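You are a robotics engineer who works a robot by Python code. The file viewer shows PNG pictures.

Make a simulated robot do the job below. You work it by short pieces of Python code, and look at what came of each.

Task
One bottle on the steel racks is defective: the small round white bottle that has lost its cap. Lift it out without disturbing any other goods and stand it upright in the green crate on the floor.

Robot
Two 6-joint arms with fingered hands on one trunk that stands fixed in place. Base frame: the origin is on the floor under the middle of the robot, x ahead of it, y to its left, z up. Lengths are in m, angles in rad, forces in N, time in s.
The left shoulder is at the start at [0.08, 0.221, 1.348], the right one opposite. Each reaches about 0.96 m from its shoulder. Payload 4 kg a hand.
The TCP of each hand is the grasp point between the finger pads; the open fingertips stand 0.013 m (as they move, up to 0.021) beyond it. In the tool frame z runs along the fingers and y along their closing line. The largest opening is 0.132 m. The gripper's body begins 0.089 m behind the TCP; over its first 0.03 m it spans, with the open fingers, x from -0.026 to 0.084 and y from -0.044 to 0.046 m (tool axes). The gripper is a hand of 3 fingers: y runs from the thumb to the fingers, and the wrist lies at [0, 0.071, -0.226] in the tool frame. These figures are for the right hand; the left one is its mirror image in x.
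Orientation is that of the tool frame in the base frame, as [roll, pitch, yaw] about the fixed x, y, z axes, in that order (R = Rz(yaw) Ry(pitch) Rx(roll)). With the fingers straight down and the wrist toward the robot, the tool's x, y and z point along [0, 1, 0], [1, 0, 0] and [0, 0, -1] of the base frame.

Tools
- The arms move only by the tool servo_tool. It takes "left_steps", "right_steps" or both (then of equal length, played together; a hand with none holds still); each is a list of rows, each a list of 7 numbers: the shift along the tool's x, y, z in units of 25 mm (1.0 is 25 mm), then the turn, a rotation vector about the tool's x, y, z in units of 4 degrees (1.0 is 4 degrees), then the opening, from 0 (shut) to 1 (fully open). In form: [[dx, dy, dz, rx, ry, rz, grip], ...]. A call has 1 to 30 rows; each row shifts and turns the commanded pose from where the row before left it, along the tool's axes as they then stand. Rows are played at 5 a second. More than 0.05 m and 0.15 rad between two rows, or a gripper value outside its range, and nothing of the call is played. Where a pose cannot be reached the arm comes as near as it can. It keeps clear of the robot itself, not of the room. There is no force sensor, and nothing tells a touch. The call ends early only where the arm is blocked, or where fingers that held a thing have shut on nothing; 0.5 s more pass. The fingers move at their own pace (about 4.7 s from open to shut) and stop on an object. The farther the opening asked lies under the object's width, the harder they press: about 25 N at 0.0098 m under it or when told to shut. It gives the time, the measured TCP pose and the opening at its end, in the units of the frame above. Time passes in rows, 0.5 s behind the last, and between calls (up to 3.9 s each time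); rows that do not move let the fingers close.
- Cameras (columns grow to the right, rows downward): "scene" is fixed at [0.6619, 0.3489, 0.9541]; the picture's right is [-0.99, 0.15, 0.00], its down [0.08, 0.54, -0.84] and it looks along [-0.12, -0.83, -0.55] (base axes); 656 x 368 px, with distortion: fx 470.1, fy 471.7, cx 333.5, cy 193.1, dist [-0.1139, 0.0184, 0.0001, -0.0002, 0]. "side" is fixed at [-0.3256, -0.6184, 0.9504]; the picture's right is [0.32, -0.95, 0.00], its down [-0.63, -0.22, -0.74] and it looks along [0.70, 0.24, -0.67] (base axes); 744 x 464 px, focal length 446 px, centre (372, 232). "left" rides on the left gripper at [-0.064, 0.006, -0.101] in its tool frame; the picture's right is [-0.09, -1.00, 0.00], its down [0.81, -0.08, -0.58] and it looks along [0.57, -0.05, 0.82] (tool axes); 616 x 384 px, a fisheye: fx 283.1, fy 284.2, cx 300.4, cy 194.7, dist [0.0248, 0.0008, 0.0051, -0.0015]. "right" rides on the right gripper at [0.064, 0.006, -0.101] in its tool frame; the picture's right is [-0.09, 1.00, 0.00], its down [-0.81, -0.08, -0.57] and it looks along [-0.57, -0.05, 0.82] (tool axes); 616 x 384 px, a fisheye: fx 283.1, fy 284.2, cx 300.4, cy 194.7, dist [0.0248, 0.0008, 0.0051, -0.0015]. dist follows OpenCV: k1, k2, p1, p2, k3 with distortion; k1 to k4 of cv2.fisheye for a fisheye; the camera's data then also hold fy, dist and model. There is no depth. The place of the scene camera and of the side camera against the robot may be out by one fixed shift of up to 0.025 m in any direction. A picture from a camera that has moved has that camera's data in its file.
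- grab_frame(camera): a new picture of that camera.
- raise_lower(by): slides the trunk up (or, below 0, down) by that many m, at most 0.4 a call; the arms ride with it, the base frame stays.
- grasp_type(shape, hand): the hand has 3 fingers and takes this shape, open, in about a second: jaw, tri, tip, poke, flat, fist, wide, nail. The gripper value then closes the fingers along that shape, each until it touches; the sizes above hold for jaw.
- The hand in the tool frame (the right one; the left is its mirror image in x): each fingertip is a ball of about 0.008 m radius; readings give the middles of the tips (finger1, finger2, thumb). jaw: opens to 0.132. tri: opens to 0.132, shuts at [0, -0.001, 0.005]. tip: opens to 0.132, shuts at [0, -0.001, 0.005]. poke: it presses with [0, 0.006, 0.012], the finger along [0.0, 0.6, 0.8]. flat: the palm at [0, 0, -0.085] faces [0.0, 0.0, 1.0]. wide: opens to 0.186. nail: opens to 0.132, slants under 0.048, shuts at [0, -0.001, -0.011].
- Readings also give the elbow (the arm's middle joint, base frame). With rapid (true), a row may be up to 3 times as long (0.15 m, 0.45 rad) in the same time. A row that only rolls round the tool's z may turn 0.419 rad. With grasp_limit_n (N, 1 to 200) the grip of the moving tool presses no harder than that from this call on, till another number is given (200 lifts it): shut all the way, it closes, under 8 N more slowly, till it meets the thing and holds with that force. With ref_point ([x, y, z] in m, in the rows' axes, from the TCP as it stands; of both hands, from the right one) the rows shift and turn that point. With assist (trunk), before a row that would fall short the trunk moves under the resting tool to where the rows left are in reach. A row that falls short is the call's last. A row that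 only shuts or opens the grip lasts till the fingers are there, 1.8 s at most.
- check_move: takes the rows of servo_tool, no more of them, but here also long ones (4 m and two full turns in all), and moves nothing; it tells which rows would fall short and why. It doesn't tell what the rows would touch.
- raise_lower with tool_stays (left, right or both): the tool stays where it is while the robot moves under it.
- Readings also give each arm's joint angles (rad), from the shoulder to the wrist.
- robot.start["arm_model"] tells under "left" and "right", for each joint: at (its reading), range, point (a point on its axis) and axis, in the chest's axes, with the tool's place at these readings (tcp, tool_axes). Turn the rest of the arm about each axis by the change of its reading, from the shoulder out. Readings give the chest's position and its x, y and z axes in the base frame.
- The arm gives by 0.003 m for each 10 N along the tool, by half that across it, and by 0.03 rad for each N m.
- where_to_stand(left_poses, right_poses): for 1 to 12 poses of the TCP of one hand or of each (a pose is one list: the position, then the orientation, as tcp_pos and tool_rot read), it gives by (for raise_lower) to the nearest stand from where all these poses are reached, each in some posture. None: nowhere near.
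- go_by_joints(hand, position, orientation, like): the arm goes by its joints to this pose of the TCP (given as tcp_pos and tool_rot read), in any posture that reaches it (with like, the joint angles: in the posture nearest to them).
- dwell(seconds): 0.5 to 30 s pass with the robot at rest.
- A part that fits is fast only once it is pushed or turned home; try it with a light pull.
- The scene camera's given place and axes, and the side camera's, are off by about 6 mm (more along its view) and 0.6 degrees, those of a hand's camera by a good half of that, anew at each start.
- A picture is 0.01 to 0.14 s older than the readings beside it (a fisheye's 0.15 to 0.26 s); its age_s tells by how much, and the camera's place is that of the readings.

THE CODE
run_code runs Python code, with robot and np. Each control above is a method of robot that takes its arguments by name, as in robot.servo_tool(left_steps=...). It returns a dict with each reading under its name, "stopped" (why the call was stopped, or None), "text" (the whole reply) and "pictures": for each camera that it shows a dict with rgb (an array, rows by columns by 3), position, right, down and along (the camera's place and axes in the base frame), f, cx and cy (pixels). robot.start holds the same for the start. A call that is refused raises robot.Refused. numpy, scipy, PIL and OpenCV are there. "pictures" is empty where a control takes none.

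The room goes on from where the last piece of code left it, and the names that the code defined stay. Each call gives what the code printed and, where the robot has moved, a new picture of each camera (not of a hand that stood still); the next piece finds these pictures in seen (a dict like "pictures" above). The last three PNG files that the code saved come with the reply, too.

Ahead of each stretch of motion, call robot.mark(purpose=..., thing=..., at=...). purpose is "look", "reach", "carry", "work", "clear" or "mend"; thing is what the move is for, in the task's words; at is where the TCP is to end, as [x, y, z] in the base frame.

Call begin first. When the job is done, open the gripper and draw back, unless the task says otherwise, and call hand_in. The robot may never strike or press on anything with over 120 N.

Request:
begin()

```text
The code runs in /workdir/runs/start0.
time: 0.0
left_tcp_pos: [0.3398, -0.0028, 0.6548]
left_tool_rot: [-3.139, -0.001, 1.57]
left_opening: 0.1321
left_shape: jaw
left_fingertips: [[-0.0118, 0.0744, 0.006], [0.0123, 0.074, 0.0042], [-0.0003, -0.0744, 0.0031]]
left_joint angles: [-0.597, 0.08, 0.0, 1.321, 0.403, -1.976, 0.646]
left_elbow: [0.1372, 0.1827, 0.9753]
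right_tcp_pos: [0.2606, -0.3225, 0.6307]
right_tool_rot: [-3.139, 0.0, 1.571]
right_opening: 0.132
right_shape: jaw
right_fingertips: [[0.0116, 0.0741, 0.0047], [-0.0118, 0.0737, 0.0053], [0.0002, -0.0751, 0.0045]]
right_joint angles: [0.386, -0.241, 0.0, 1.571, -0.267, -1.977, -0.41]
right_elbow: [0.0312, -0.2024, 0.978]
trunk travel left (down, up): [-0.601, 0.239]
chest position: [0.0015, -0.0011, 1.3491]
chest axes: [[1.0, 0.0, -0.0013], [0.0, 1.0, 0.0006], [0.0013, -0.0006, 1.0]]
at 0 s; pictures: scene, right, left, side
```

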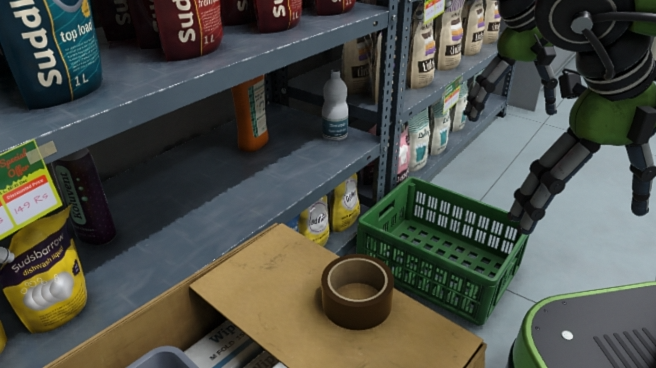

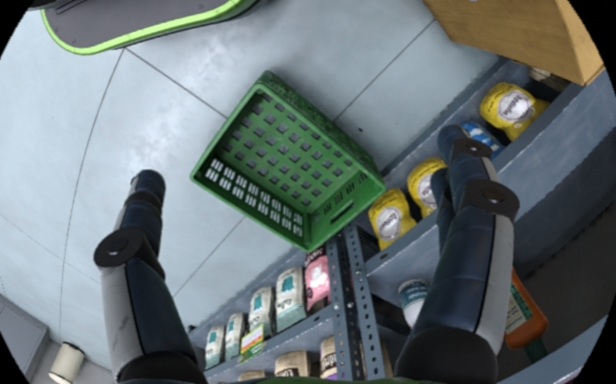

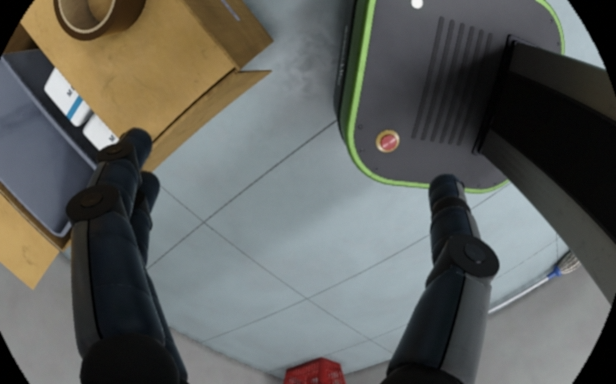

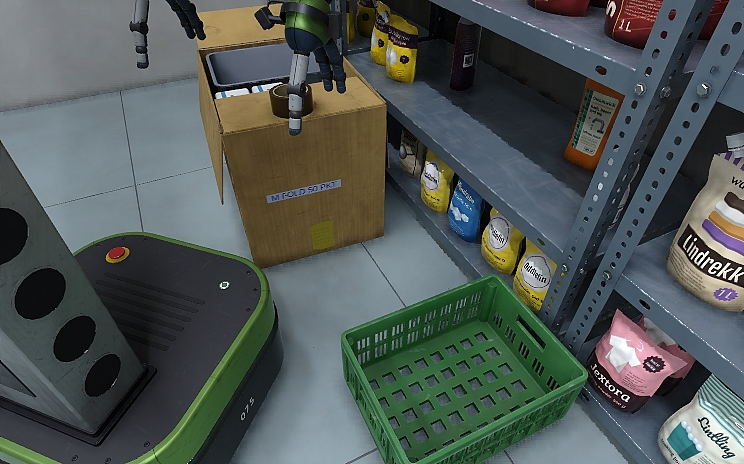

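```python
from PIL import Image
import cv2, json
print(robot.start.keys())
print(robot.start['arm_model'])
P=robot.start['pictures']
for k,v in P.items():
    print(k,{a:b for a,b in v.items() if a!='rgb'})
def zoom(pic,box,s,name):
    im=Image.fromarray(pic['rgb']).crop(box); im=im.resize((im.width*s,im.height*s),Image.BICUBIC); im.save(name)
zoom(P['scene'],(220,40,420,200),5,'a.png')
zoom(P['right'],(320,220,560,384),5,'b.png')
zoom(P['side'],(520,60,744,300),4,'c.png')
```

```text
dict_keys(['stopped', 'text', 'time', 'left_tcp_pos', 'left_tool_rot', 'left_opening', 'left_shape', 'left_fingertips', 'left_joint angles', 'left_elbow', 'right_tcp_pos', 'right_tool_rot', 'right_opening', 'right_shape', 'right_fingertips', 'right_joint angles', 'right_elbow', 'trunk travel left (down, up)', 'chest position', 'chest axes', 'pictures', 'arm_model'])
{'left': {'at': [-0.5962, 0.08011, 0.0, 1.32069, 0.40335, -1.97624, 0.64612], 'range': [[-1.8675, 1.8675], [-1.15192, 2.16421], [0.0, 0.0], [0.03491, 2.56563], [-2.86234, 2.86234], [-2.00713, 2.00713], [-3.00197, 3.00197]], 'point': [[0.0782, 0.2217, 0.1037], [0.0783, 0.2216, 0.0001], [0.0859, 0.2165, -0.112], [0.1349, 0.1833, -0.3706], [0.2189, 0.1263, -0.4263], [0.4086, -0.0024, -0.4653], [0.3637, -0.0024, -0.519]], 'axis': [[-0.0013, 0.0006, 1.0], [-0.5615, -0.8275, -0.0002], [0.0, 0.0, 0.0], [-0.5615, -0.8275, -0.0002], [-0.8158, 0.5535, 0.1678], [-0.462, -0.7981, 0.3867], [0.6416, 0.0003, 0.7671]], 'slides': [False, False, False, False, False, False, False], 'tcp': [0.3383, -0.0025, -0.6911], 'tool_axes': [[0.0001, 1.0, -0.0005], [1.0, -0.0001, 0.0016], [0.0016, -0.0005, -1.0]]}, 'right': {'at': [0.38624, -0.24016, 0.0, 1.57097, -0.26669, -1.97816, -0.4098], 'range': [[-1.8675, 1.8675], [-1.15192, 2.16421], [0.0, 0.0], [0.03491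, 2.56563], [-2.86234, 2.86234], [-2.00713, 2.00713], [-3.00197, 3.00197]], 'point': [[0.0782, -0.22, 0.104], [0.0783, -0.22, 0.0004], [0.0537, -0.21, -0.1089], [0.0303, -0.2005, -0.373], [0.1205, -0.2372, -0.4357], [0.3298, -0.3224, -0.4906], [0.2849, -0.3224, -0.5443]], 'axis': [[0.0013, -0.0006, -1.0], [-0.3767, -0.9263, 0.0001], [0.0, 0.0, 0.0], [-0.3767, -0.9263, 0.0001], [0.9001, -0.3661, -0.2362], [-0.3058, -0.917, 0.2561], [-0.6416, -0.0003, -0.767]], 'slides': [False, False, False, False, False, False, False], 'tcp': [0.2595, -0.3225, -0.7163], 'tool_axes': [[0.0001, 1.0, -0.0005], [1.0, -0.0001, 0.0015], [0.0015, -0.0005, -1.0]]}}
scene {'position': array([0.6619, 0.3489, 0.9541]), 'right': array([-0.9894,  0.1452,  0.    ]), 'down': array([ 0.0798,  0.5435, -0.8356]), 'along': array([-0.1213, -0.8267, -0.5494]), 'f': 470.1, 'cx': 333.5, 'cy': 193.1, 'fy': 471.7, 'dist': array([-1.139e-01,  1.840e-02,  1.000e-04, -2.000e-04,  0.000e+00]), 'model': 'radial', 'age_s': 0.098}
right {'position': array([ 0.2675, -0.2586,  0.7312]), 'right': array([ 0.9959, -0.0909, -0.0014]), 'down': array([-0.0736, -0.8148,  0.575 ]), 'along': array([-0.0534, -0.5726, -0.8181]), 'f': 283.1, 'cx': 300.4, 'cy': 194.7, 'fy': 284.2, 'dist': array([ 0.0248,  0.0008,  0.0051, -0.0015]), 'model': 'fisheye', 'age_s': 0.248}
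left {'position': array([ 0.3459, -0.0668,  0.7562]), 'right': array([-9.955e-01, -9.460e-02,  4.000e-04]), 'down': array([-0.0771,  0.8146,  0.5749]), 'along': array([-0.0546,  0.5723, -0.8182]), 'f': 283.1, 'cx': 300.4, 'cy': 194.7, 'fy': 284.2, 'dist': array([ 0.0248,  0.0008,  0.0051, -0.0015]), 'model': 'fisheye', 'age_s': 0.248}
side {'position': array([-0.3256, -0.6184,  0.9504]), 'right': array([ 0.3246, -0.9459,  0.    ]), 'down': array([-0.6345, -0.2177, -0.7417]), 'along': array([ 0.7015,  0.2407, -0.6708]), 'f': 446.1, 'cx': 372.0, 'cy': 232.0, 'age_s': 0.075}
at 0 s; pictures: a.png, b.png, c.png
```

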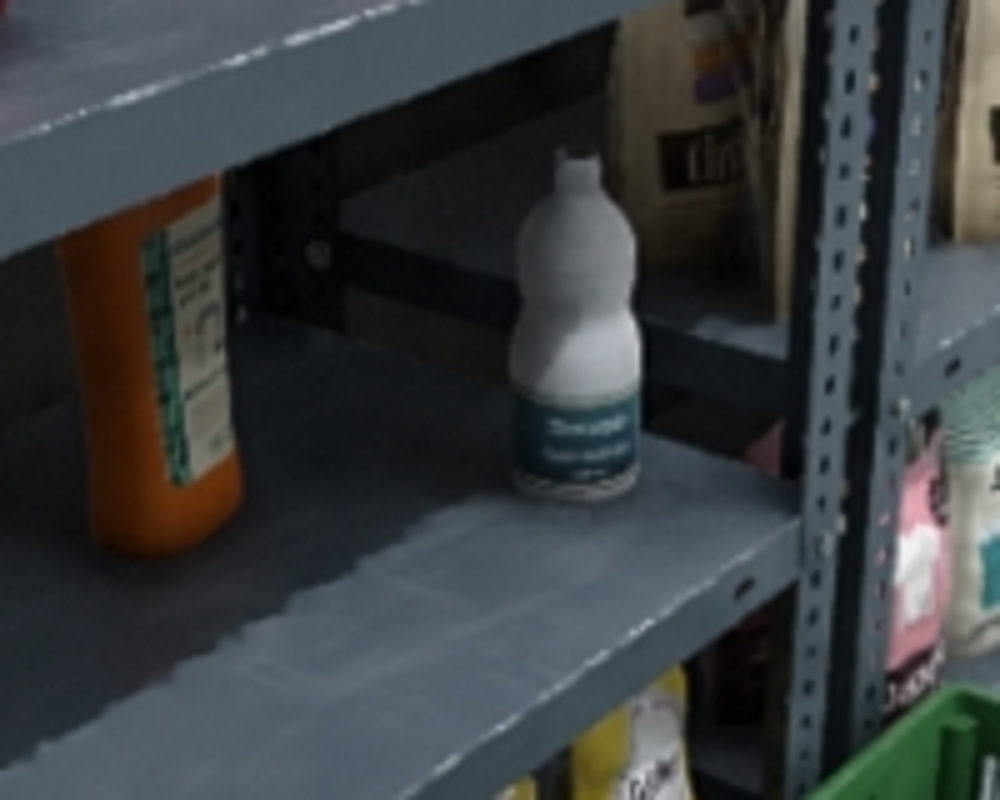

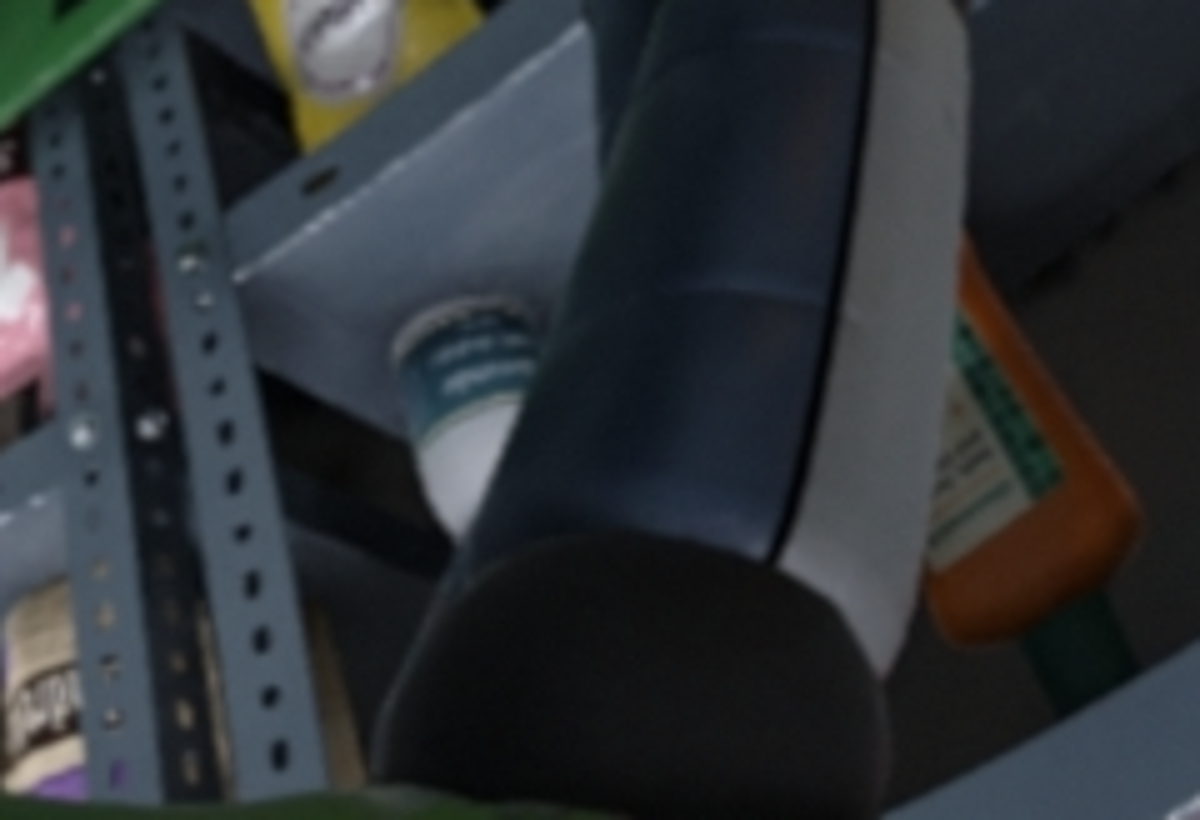

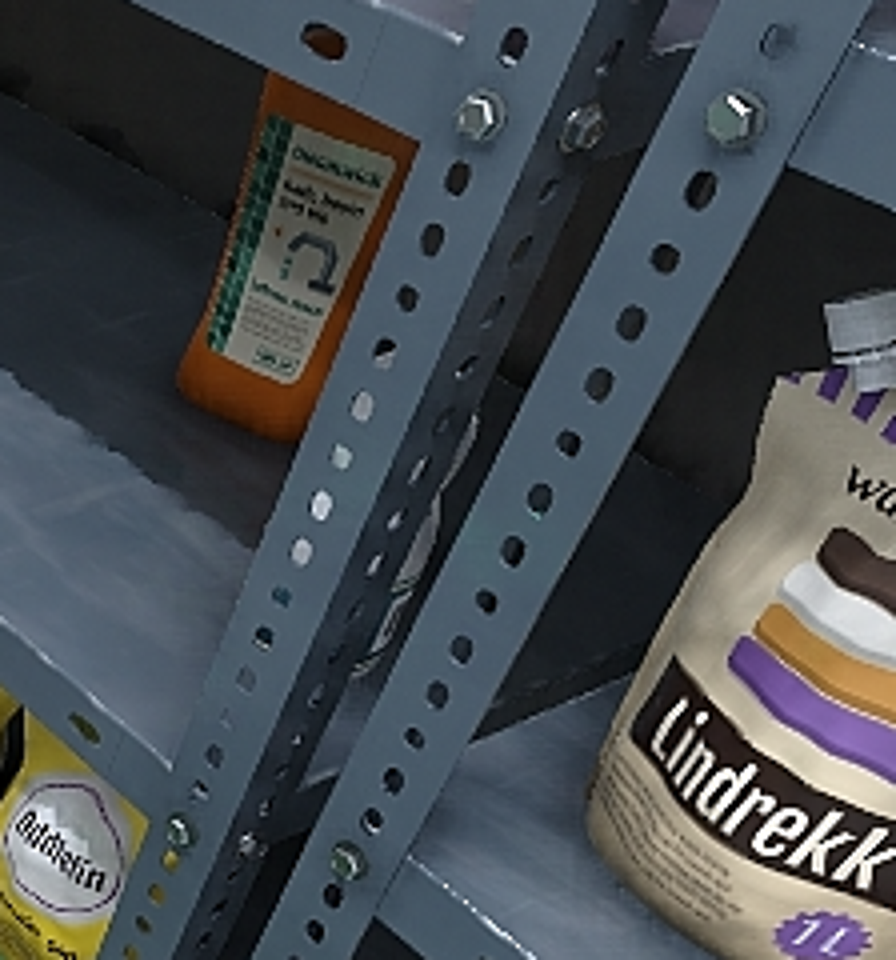

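```python
from scipy.spatial.transform import Rotation as Rot
def K(p): return np.array([[p['f'],0,p['cx']],[0,p.get('fy',p['f']),p['cy']],[0,0,1.]])
def camR(p): return np.array([p['right'],p['down'],p['along']]).T
def ray(p,uv):
    pt=np.array([[uv]],float)
    m=p.get('model')
    if m=='fisheye':
        x=(uv[0]-p['cx'])/p['f']; y=(uv[1]-p['cy'])/p['fy']; td=np.hypot(x,y); th=td; k=p['dist']
        for i in range(30):
            th=td/(1+k[0]*th**2+k[1]*th**4+k[2]*th**6+k[3]*th**8)
        d=np.array([x/td*np.sin(th),y/td*np.sin(th),np.cos(th)])
    elif m=='radial':
        n=cv2.undistortPoints(pt,K(p),np.array(p['dist']))[0,0]; d=np.array([n[0],n[1],1])
    else:
        d=np.array([(uv[0]-p['cx'])/p['f'],(uv[1]-p['cy'])/p['f'],1])
    d=camR(p)@d
    return np.array(p['position']),d/np.linalg.norm(d)
def proj(p,X):
    X=np.atleast_2d(np.array(X,float)); c=(X-p['position'])@camR(p)
    m=p.get('model')
    if m=='fisheye':
        r=np.hypot(c[:,0],c[:,1]); th=np.arctan2(r,c[:,2]); k=p['dist']
        td=th*(1+k[0]*th**2+k[1]*th**4+k[2]*th**6+k[3]*th**8)
        return np.c_[p['cx']+p['f']*td*c[:,0]/r,p['cy']+p['fy']*td*c[:,1]/r]
    d=np.array(p['dist']) if m=='radial' else np.zeros(5)
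    return cv2.projectPoints(c,np.zeros(3),np.zeros(3),K(p),d)[0][:,0]
def tri(*obs):
    A=np.zeros((3,3));b=np.zeros(3);R=[]
    for p,uv in obs:
        o,d=ray(p,uv);M=np.eye(3)-np.outer(d,d);A+=M;b+=M@o;R.append((o,M))
    X=np.linalg.solve(A,b)
    return X.round(4),[round(float(np.linalg.norm(M@(X-o))),4) for o,M in R]
def onz(p,uv,z):
    o,d=ray(p,uv);return (o+d*(z-o[2])/d[2]).round(4)
def zoom(pic,box,s,name,gam=1.0,grid=10):
    a=pic['rgb']
    if gam!=1: a=(255*(a/255.)**gam).astype(np.uint8)
    im=Image.fromarray(a).crop(box); im=np.array(im.resize((im.width*s,im.height*s),Image.BICUBIC))
    if grid:
        for u in range((box[0]//grid+1)*grid,box[2],grid):
            x=int((u-box[0]+.5)*s); cv2.line(im,(x,0),(x,8),(255,255,0),1)
            if u%(2*grid)==0: cv2.putText(im,str(u),(x-12,20),0,.4,(255,255,0),1)
        for v in range((box[1]//grid+1)*grid,box[3],grid):
            y=int((v-box[1]+.5)*s); cv2.line(im,(0,y),(8,y),(255,255,0),1)
            if v%(2*grid)==0: cv2.putText(im,str(v),(10,y+4),0,.4,(255,255,0),1)
    Image.fromarray(im).save(name)
zoom(P['scene'],(340,160,540,340),5,'a.png',.8)
zoom(P['right'],(180,60,400,270),5,'b.png',.8)
zoom(P['side'],(330,260,610,464),4,'c.png',.8)
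```

```text
at 0 s; pictures: a.png, b.png, c.png
```

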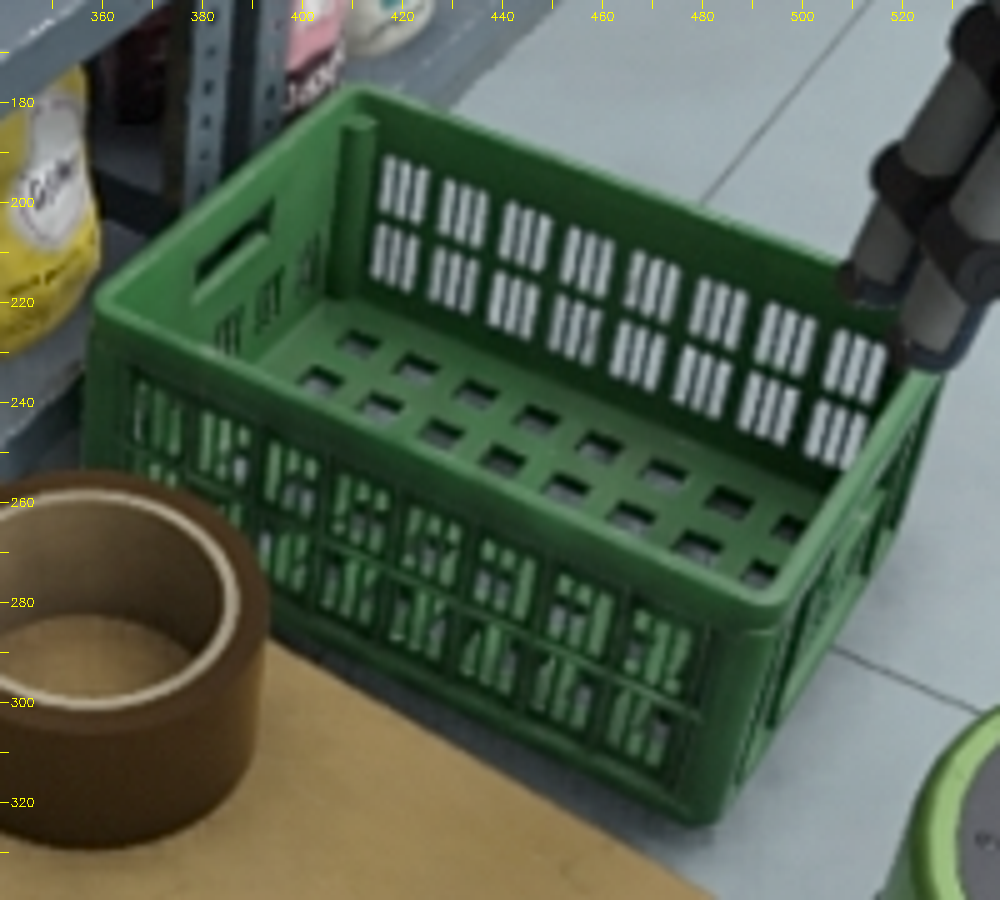

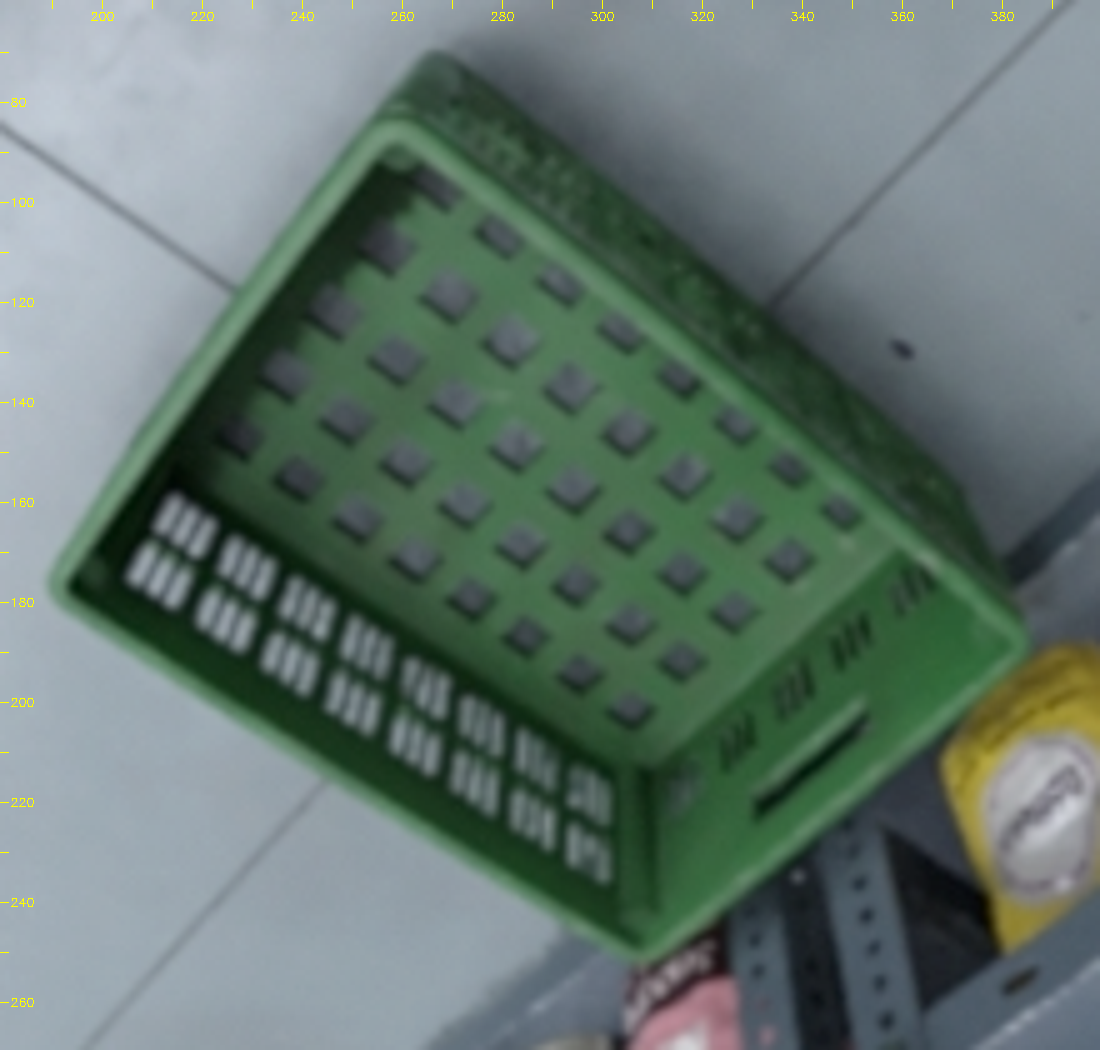

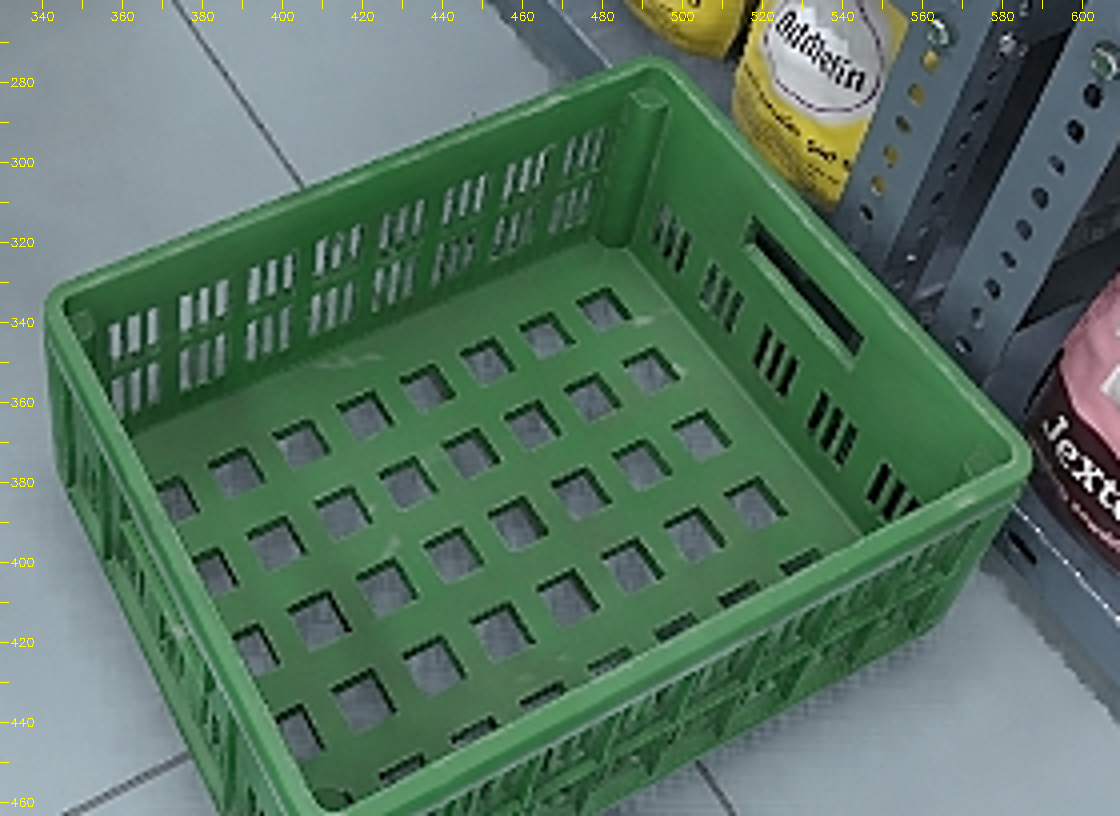

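```python
sc,rt,sd=P['scene'],P['right'],P['side']
print('A',tri((sc,(359.5,219.5)),(rt,(384,187)),(sd,(492,275))))
print('B',tri((sc,(411,177.5)),(rt,(308,250.5)),(sd,(585.5,374))))
print('C',tri((sc,(493,280)),(rt,(259,84)),(sd,(342.5,334))))
print('D',onz(rt,(190.5,177),0.15))
print('shelfcorner',tri((sc,(220+800/5,40+518/5)),(rt,(320+238/5,220+277/5)),(sd,(520+172/4,60+770/4))))
print('shelfhole',tri((sc,(220+743/5,40+588/5)),(rt,(320+320/5,220+180/5)),(sd,(520+85/4,60+727/4))))
zoom(P['scene'],(0,0,420,280),3,'a.png',.7,20)
zoom(P['right'],(330,40,616,384),3,'b.png',.7,20)
zoom(P['side'],(330,0,744,330),3,'c.png',.7,20)
```

```text
A (array([ 0.4369, -0.6542,  0.1791]), [0.0138, 0.0112, 0.0047])
B (array([ 0.2354, -0.857 ,  0.1754]), [0.0105, 0.0113, 0.0022])
C (array([ 0.1715, -0.383 ,  0.1778]), [0.0072, 0.0077, 0.0048])
D [-0.0415 -0.5863  0.15  ]
shelfcorner (array([ 0.3685, -0.7659,  0.3506]), [0.0104, 0.0098, 0.0028])
shelfhole (array([ 0.407 , -0.7278,  0.3317]), [0.0097, 0.0097, 0.0022])
at 0 s; pictures: a.png, b.png, c.png
```

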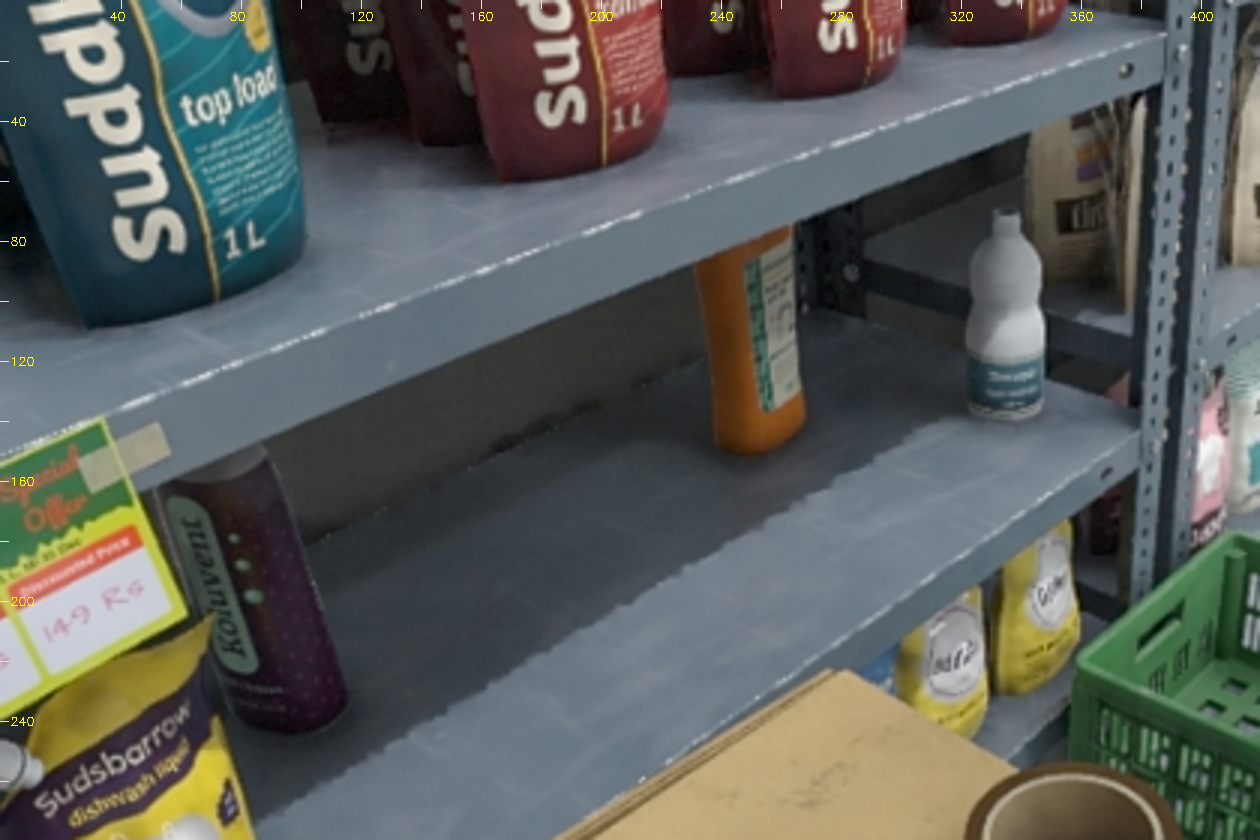

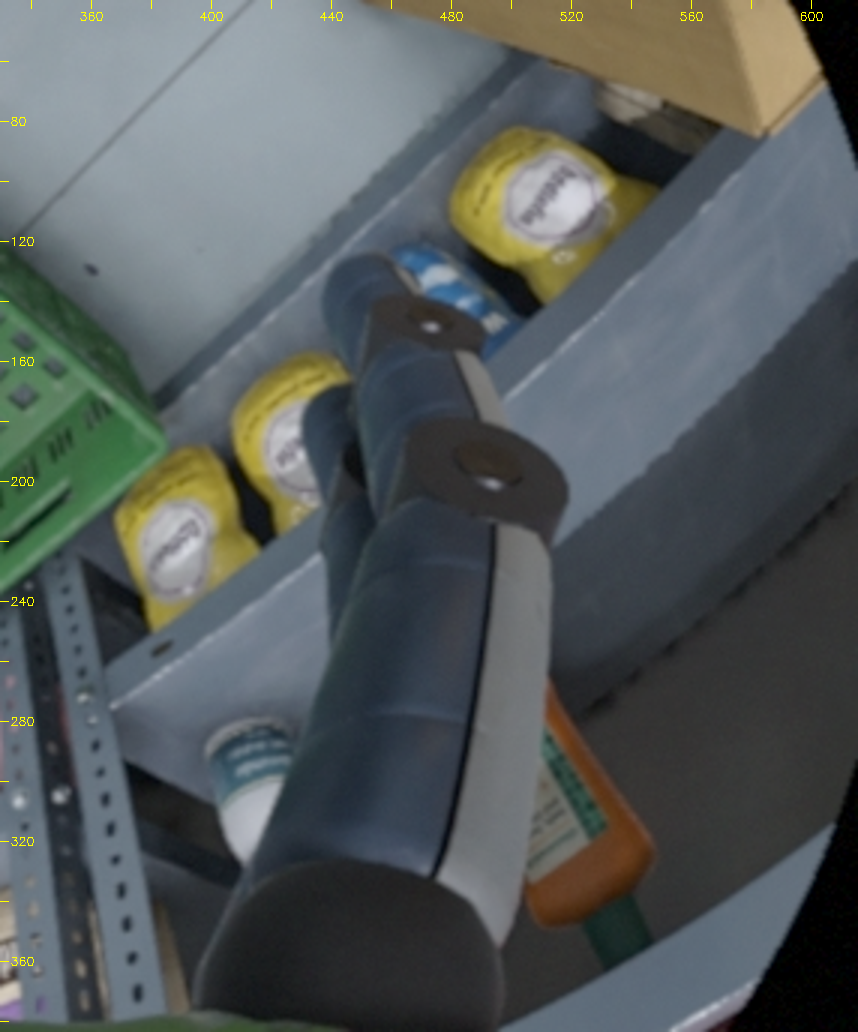

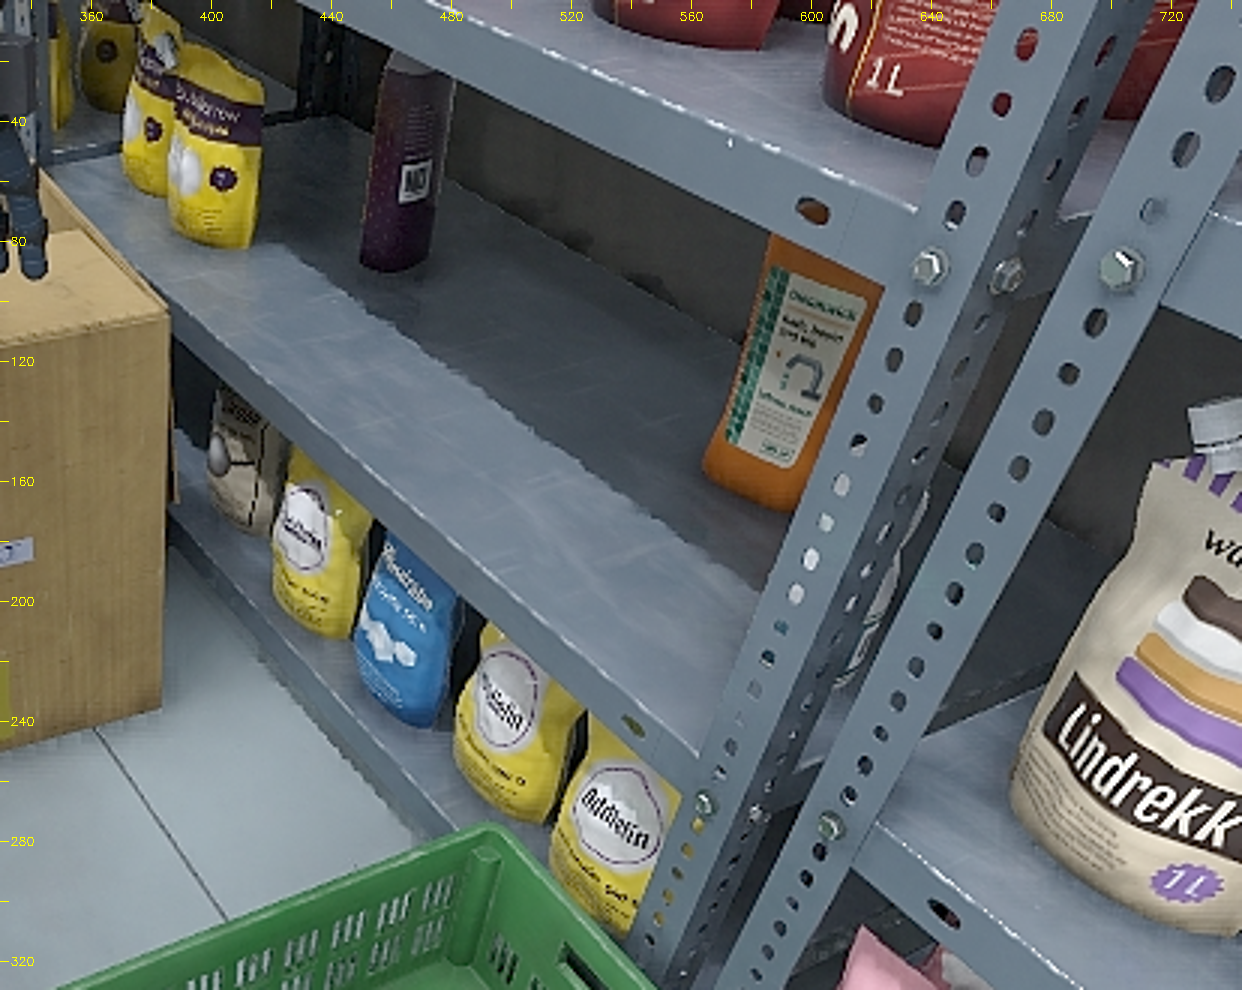

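```python
S=robot.start
def RR(rpy): return Rot.from_euler('xyz',rpy).as_matrix()
tips={}
for h in('left','right'):
    R=RR(S[h+'_tool_rot']); tips[h]=np.array(S[h+'_fingertips'])@R.T+S[h+'_tcp_pos']
    print(h,tips[h].round(3)); print(proj(sc,tips[h]).round(1),proj(sd,tips[h]).round(1))
print(proj(rt,tips['right']))
zoom(P['scene'],(450,40,656,250),5,'a.png',.6,10)
zoom(P['side'],(120,0,360,150),5,'b.png',.6,10)
zoom(P['left'],(0,0,616,384),2,'c.png',.8,20)
```

```text
left [[ 0.414 -0.015  0.649]
 [ 0.414  0.009  0.65 ]
 [ 0.265 -0.003  0.652]]
[[511.7 228.4]
 [522.7 241. ]
 [635.6 219.4]] [[201.7  38. ]
 [190.8  35.7]
 [143.8  63.9]]
right [[ 0.335 -0.311  0.626]
 [ 0.334 -0.334  0.625]
 [ 0.185 -0.322  0.626]]
[[471.7 125.9]
 [466.5 120.3]
 [549.1 118.5]] [[326.8  87.1]
 [339.5  89.5]
 [293.3 129.7]]
[[460.94721801 143.2052909 ]
 [450.50934536 186.10966144]
 [146.66286169 189.98914004]]
at 0 s; pictures: a.png, b.png, c.png
```

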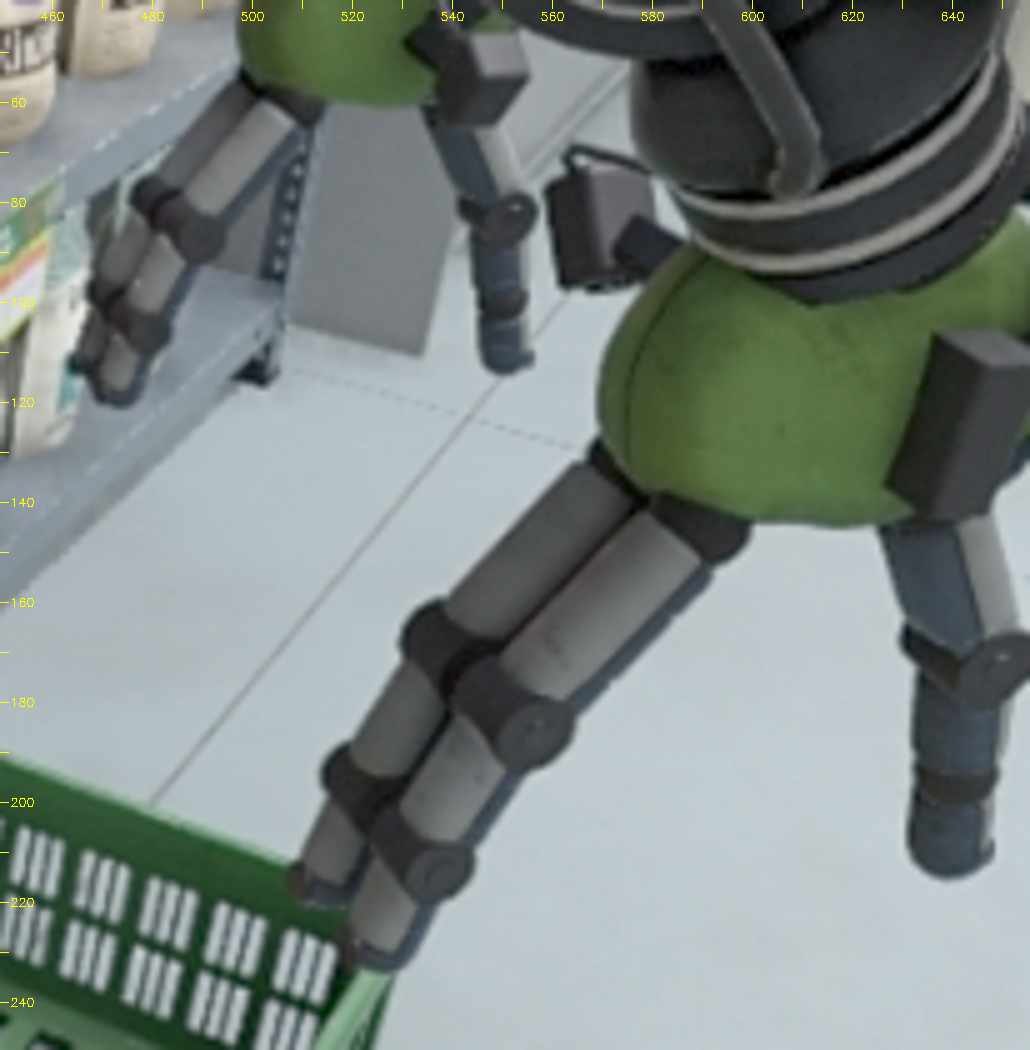

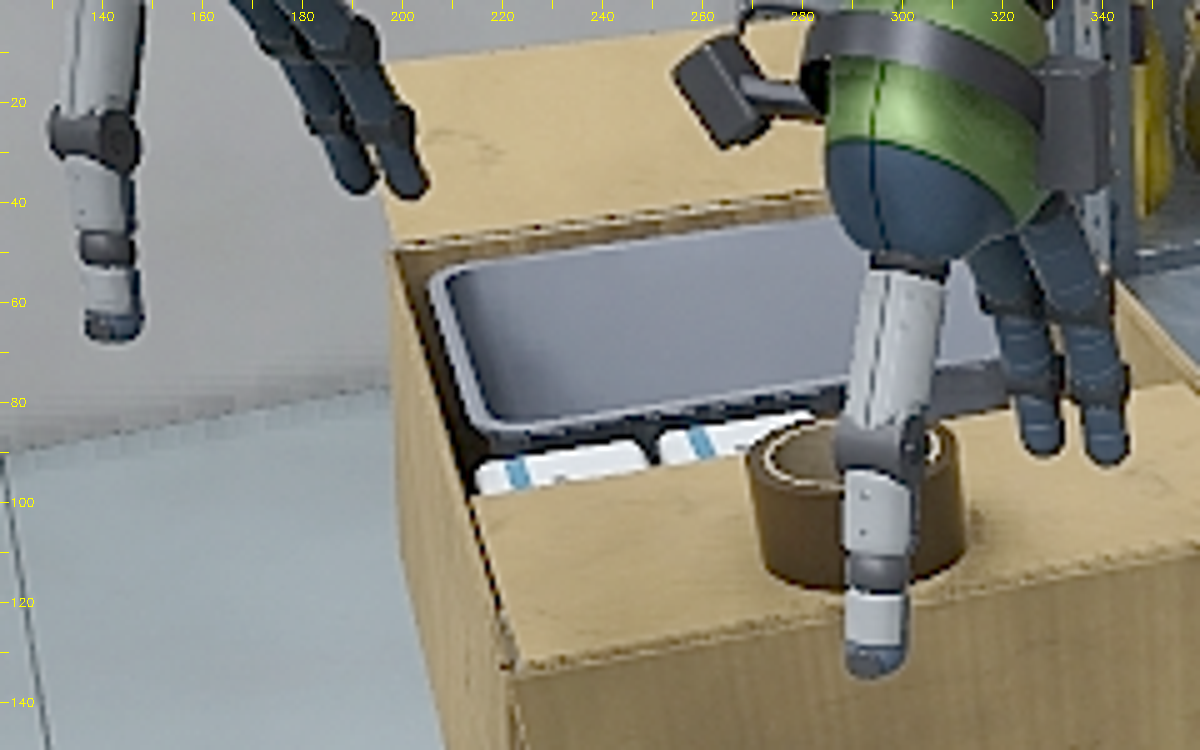

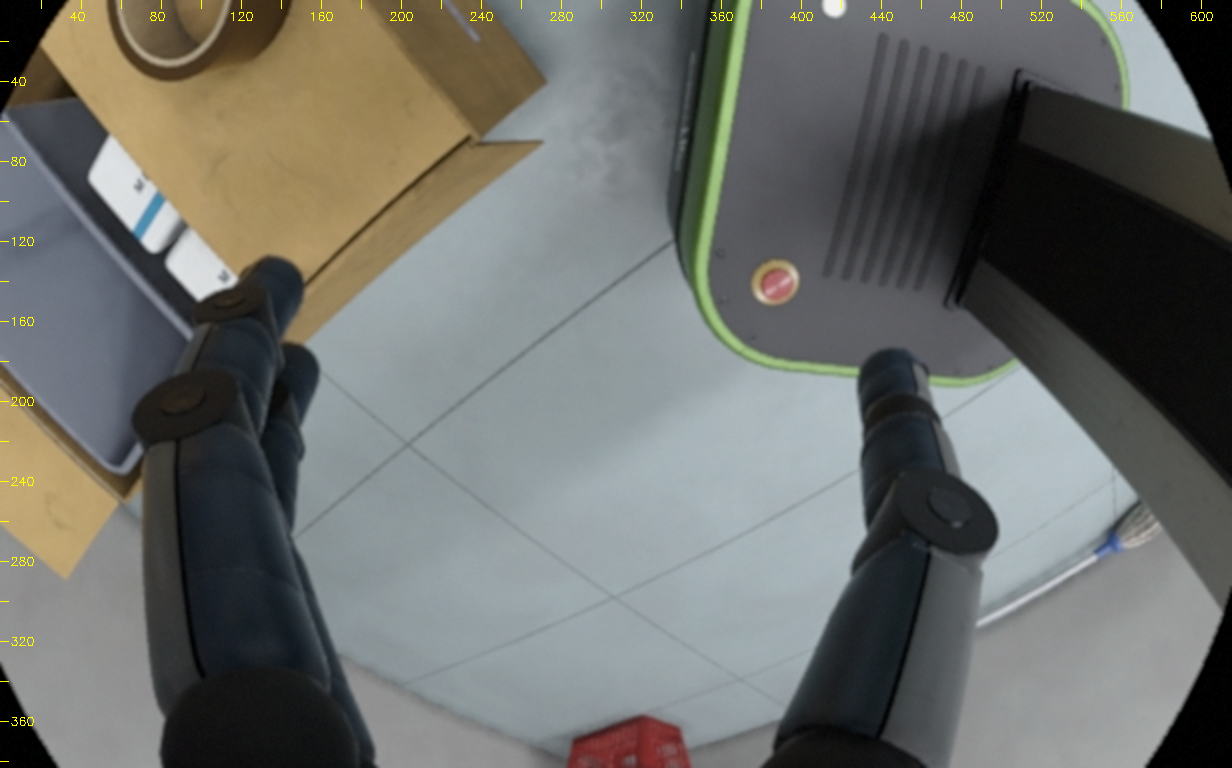

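```python
from scipy.optimize import least_squares
lf=P['left']
def adj(p,x):
    q=dict(p); q['position']=np.array(p['position'])+x[:3]; R=Rot.from_rotvec(x[3:6]).as_matrix()
    for k in('right','down','along'): q[k]=R@p[k]
    return q
T=np.vstack([tips['left'],tips['right']])
known={'scene':[(514.5,214.5),(525.5,226.5),(639.5,207.5),(473,116.5),(467.5,111),(550.5,109.5)],
 'side':[(201,35),(190.5,33.8),(142,63),(328,86),(341,88),(294.5,130)]}
pts={'A':dict(scene=(359.5,219.5),right=(384,187),side=(492,275)),
'B':dict(scene=(411,177.5),right=(308,250.5),side=(585.5,374)),
'C':dict(scene=(493,280),right=(259,84),side=(342.5,334)),
'shc':dict(scene=(379.6,143.2),right=(367.2,275),side=(562.6,252)),
'hole':dict(scene=(368.2,157.2),right=(383.6,255.6),side=(540.8,241.4)),
'hole_up':dict(scene=(375,23),side=(600.7,70)),
'shc_up':dict(scene=(388,11),side=(635.5,70)),
'boxc':dict(scene=(280.5,223),right=(584.5,84),side=(386,103)),
'boxc2':dict(scene=(485,342),left=(237,68),side=(222,133)),
'dot':dict(scene=(567.5,335.5),left=(416.5,2),side=(224,285)),
'estop':dict(left=(387.5,141),side=(117,254)),
'h00':dict(scene=(411.3,228),right=(305.5,201)),
'h04':dict(side=(480.3,336.6),right=(347.6,162)),
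'h01':dict(scene=(403.5,235.5),side=(518.3,385),right=(315.5,191.6)),
}
cams=['scene','side','right','left']
X0=np.array([tri(*[(P[c],uv) for c,uv in o.items()])[0] for o in pts.values()])
def res(x):
    C={c:adj(P[c],x[6*i:6*i+6]) for i,c in enumerate(cams)}
    X=x[24:].reshape(-1,3); r=[]
    for c in known: r+=list(((proj(C[c],T)-known[c])/1.0).ravel())
    for Xi,o in zip(X,pts.values()):
        for c,uv in o.items(): r+=list((proj(C[c],Xi)[0]-uv)/.8)
    for i,c in enumerate(cams):
        r+=list(x[6*i:6*i+3]/(0.015 if i<2 else .004))+list(x[6*i+3:6*i+6]/(.01 if i<2 else .006))
    return np.array(r)
sol=least_squares(res,np.r_[np.zeros(24),X0.ravel()],loss='soft_l1')
print(sol.x[:24].reshape(4,6).round(4)); print(np.abs(sol.fun).max(),sol.fun.round(1))
C={c:adj(P[c],sol.x[6*i:6*i+6]) for i,c in enumerate(cams)}
W=dict(zip(pts,sol.x[24:].reshape(-1,3)))
for k,v in W.items(): print(k,v.round(4))
```

```text
[[ 0.0044  0.0027 -0.0142  0.0043  0.005  -0.0019]
 [ 0.011   0.0063 -0.0036 -0.0004  0.0048  0.0013]
 [ 0.0003  0.      0.0016 -0.0031 -0.0017  0.0037]
 [-0.0021 -0.0017  0.0009 -0.0019  0.003  -0.0002]]
1.7090342424979355 [ 0.2  0.4  0.4  0.6 -0.7 -0.6 -0.  -0.4  0.2 -0.3 -0.1 -0.1  0.1  0.9
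 -0.4 -0.2  0.3 -0.6  0.2  0.   0.2  0.4 -0.3 -0.4  1.2  1.7  0.1  0.1
  0.8 -0.7 -0.4 -0.5  0.2  0.3 -0.5  0.4 -0.3 -0.1 -0.5 -0.4  0.3 -0.1
 -0.2  0.2 -0.4 -0.   0.1 -0.3  0.2 -0.1  0.3 -0.  -0.   0.2  0.1  0.2
  0.1 -0.1 -0.1 -0.4 -0.1  0.2 -0.4 -0.4 -0.1  0.1 -0.7  0.4  0.1  0.1
 -0.  -0.   0.1 -0.1 -0.5  0.1  0.3 -0.  -0.3 -0.  -0.  -0.  -0.  -0.
  0.3  0.2  0.3  0.2  0.2 -0.1 -0.2 -0.2  0.5  0.2  0.   0.   0.5  0.2
  0.3  0.2 -0.9  0.4  0.5 -0.2  0.7  0.4 -0.2 -0.   0.5  0.1  0.1  0.
  0.4 -0.5 -0.3  0.6 -0.5 -0.4  0.2 -0.3  0.5 -0. ]
A [ 0.4393 -0.6486  0.1726]
B [ 0.2387 -0.8505  0.1719]
C [ 0.1741 -0.3789  0.1708]
shc [ 0.3713 -0.7583  0.3469]
hole [ 0.4094 -0.7206  0.3278]
hole_up [ 0.4092 -0.7203  0.6785]
shc_up [ 0.3708 -0.7572  0.6981]
boxc [ 0.6594 -0.3106  0.443 ]
boxc2 [ 0.4071 -0.0114  0.4428]
dot [ 0.1506 -0.1329  0.2576]
estop [0.1505 0.1346 0.2593]
h00 [ 0.2386 -0.7885  0.0181]
h04 [ 0.369  -0.6554  0.0239]
h01 [ 0.2727 -0.7562  0.017 ]
at 0 s; pictures: none, as the robot has not moved
```

```python
sc,rt,sd,lf=C['scene'],C['right'],C['side'],C['left']
zs=0.347
print('edge',onz(sd,(386,101),zs),onz(sd,(480,181),zs),onz(sc,(215,259),zs),onz(rt,(580,88),zs))
print('bottle front base',onz(sc,(335,139.7),zs),onz(rt,(412,279),zs))
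print('orange',onz(sc,(250,151),zs),onz(sc,(268,140),zs),onz(sc,(238,147),zs),onz(sd,(564,157),zs),onz(sd,(592,170),zs))
print('back',onz(sc,(160,152),zs),onz(sc,(270,103),zs),'side edge',onz(sc,(350,127),zs),onz(sc,(376,135),zs))
print('D',onz(rt,(190.5,177),.172))
zoom(P['scene'],(305,60,365,150),12,'a.png',.7,5)
zoom(P['right'],(385,265,445,335),12,'b.png',.7,5)
```

```text
edge [ 0.8596 -0.2503  0.347 ] [ 0.5491 -0.574   0.347 ] [ 0.7873 -0.3412  0.347 ] [ 0.7779 -0.3369  0.347 ]
bottle front base [ 0.4883 -0.7955  0.347 ] [ 0.4832 -0.7929  0.347 ]
orange [ 0.7209 -0.7627  0.347 ] [ 0.6716 -0.8196  0.347 ] [ 0.7531 -0.7901  0.347 ] [ 0.7153 -0.7524  0.347 ] [ 0.6783 -0.816   0.347 ]
back [ 0.9609 -0.7931  0.347 ] [ 0.6575 -1.0811  0.347 ] side edge [ 0.4331 -0.8693  0.347 ] [ 0.3695 -0.8086  0.347 ]
D [-0.0285 -0.578   0.172 ]
at 0 s; pictures: a.png, b.png
```

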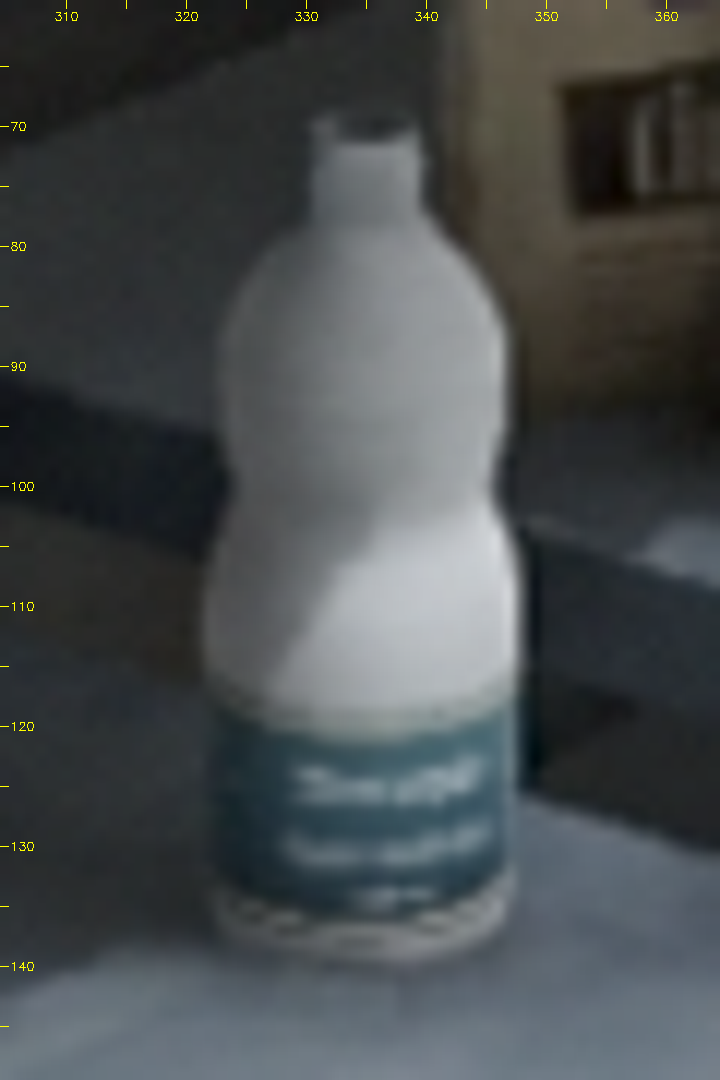

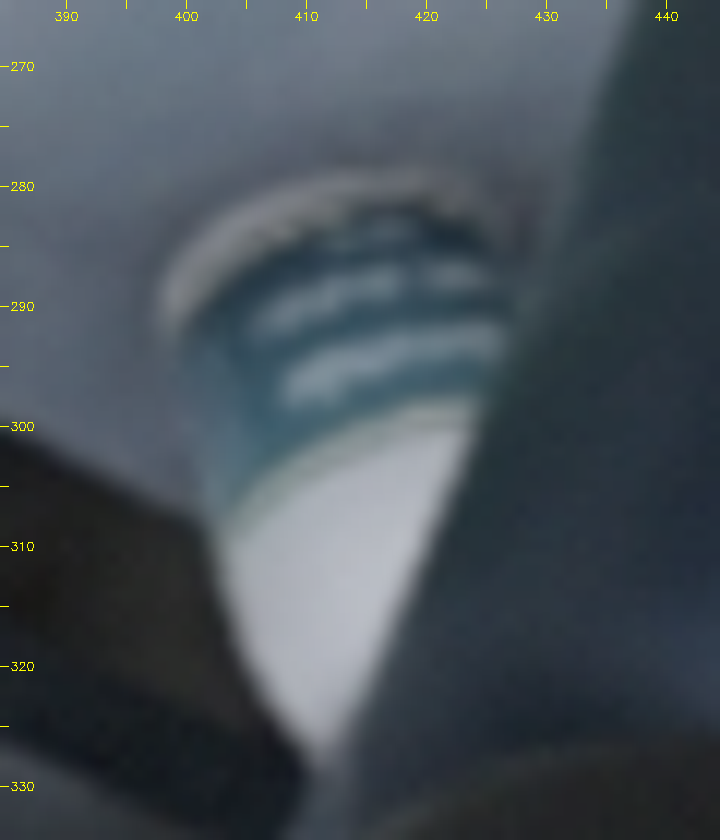

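```python
def hdist(p,uv,c):
    o,d=ray(p,uv); t=((np.array(c)-o[:2])@d[:2])/(d[:2]@d[:2]); X=o+t*d
    s=np.sign(np.cross(np.r_[d[:2],0],np.r_[X[:2]-c,0])[2])
    return s*np.linalg.norm(X[:2]-c),X[2]
def rs(x):
    c=x[:2];r=x[2]
    return [abs(hdist(sc,(321.6,120),c)[0])-r,abs(hdist(sc,(347.7,120),c)[0])-r,abs(hdist(rt,(401.3,305),c)[0])-r,abs(hdist(rt,(398,291),c)[0])-r,
      .3*(np.linalg.norm(onz(sc,(335,139.7),zs)[:2]-c)-r+.003),.5*(np.linalg.norm(onz(rt,(412,279),zs)[:2]-c)-r+.003)]
s=least_squares(rs,[.485,-.83,.035]);print(s.x,s.fun)
cb=s.x[:2]
for v,l,r in[(70,330.3,339.5),(77,330.3,339.7),(82,325,344),(88,322.7,346.6),(94,322.7,346.7),(100,324,345.5),(106,321.8,347.4),(112,321.3,348),(133,322,347.3)]:
    a,z=hdist(sc,(l,v),cb);b,_=hdist(sc,(r,v),cb);print(v,round(z-zs,3),round(abs(a-b),4))
print('side',hdist(sd,(520+438/4,60+520/4),cb),hdist(sd,(520+478/4,60+425/4),cb),hdist(sd,(520+395/4,60+640/4),cb))
u=np.array([0.8596-.3713,-.2503+.7583,0]);u/=np.linalg.norm(u);n=np.array([u[1],-u[0],0]);O=np.array([.3713,-.7583,0])
def sh(X): X=np.array(X);return np.array([(X-O)@u,(X-O)@n,X[2]]).round(3)
print(u,n,sh([*cb,zs]),'orange',sh([.6716,-.8196,zs]),sh([.7153,-.7524,zs]))
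for k in 'A B C boxc boxc2'.split(): print(k,sh(W[k]))
print('shoulder',sh([.08,-.221,1.348]))
```

```text
[ 0.48632601 -0.82275239  0.0347276 ] [ 0.00042884  0.00202721 -0.00019182 -0.00143989 -0.00132114 -0.00085599]
70 0.189 0.0239
77 0.17 0.0246
82 0.156 0.0501
88 0.139 0.0634
94 0.123 0.0641
100 0.105 0.0579
106 0.088 0.0694
112 0.071 0.0729
133 0.007 0.0708
side (np.float64(-0.028371478005608596), np.float64(0.43947894196605486)) (np.float64(-0.026190941333786397), np.float64(0.4918312605034864)) (np.float64(-0.0344245660419354), np.float64(0.36822409659063593))
[0.69298959 0.72094759 0.        ] [ 0.72094759 -0.69298959  0.        ] [0.033 0.128 0.347] orange [0.164 0.259 0.347] [0.243 0.244 0.347]
A [ 0.126 -0.027  0.173]
B [-0.158 -0.032  0.172]
C [ 0.137 -0.405  0.171]
boxc [ 0.522 -0.103  0.443]
boxc2 [ 0.563 -0.492  0.443]
shoulder [ 0.185 -0.582  1.348]
at 0 s; pictures: none, as the robot has not moved
```

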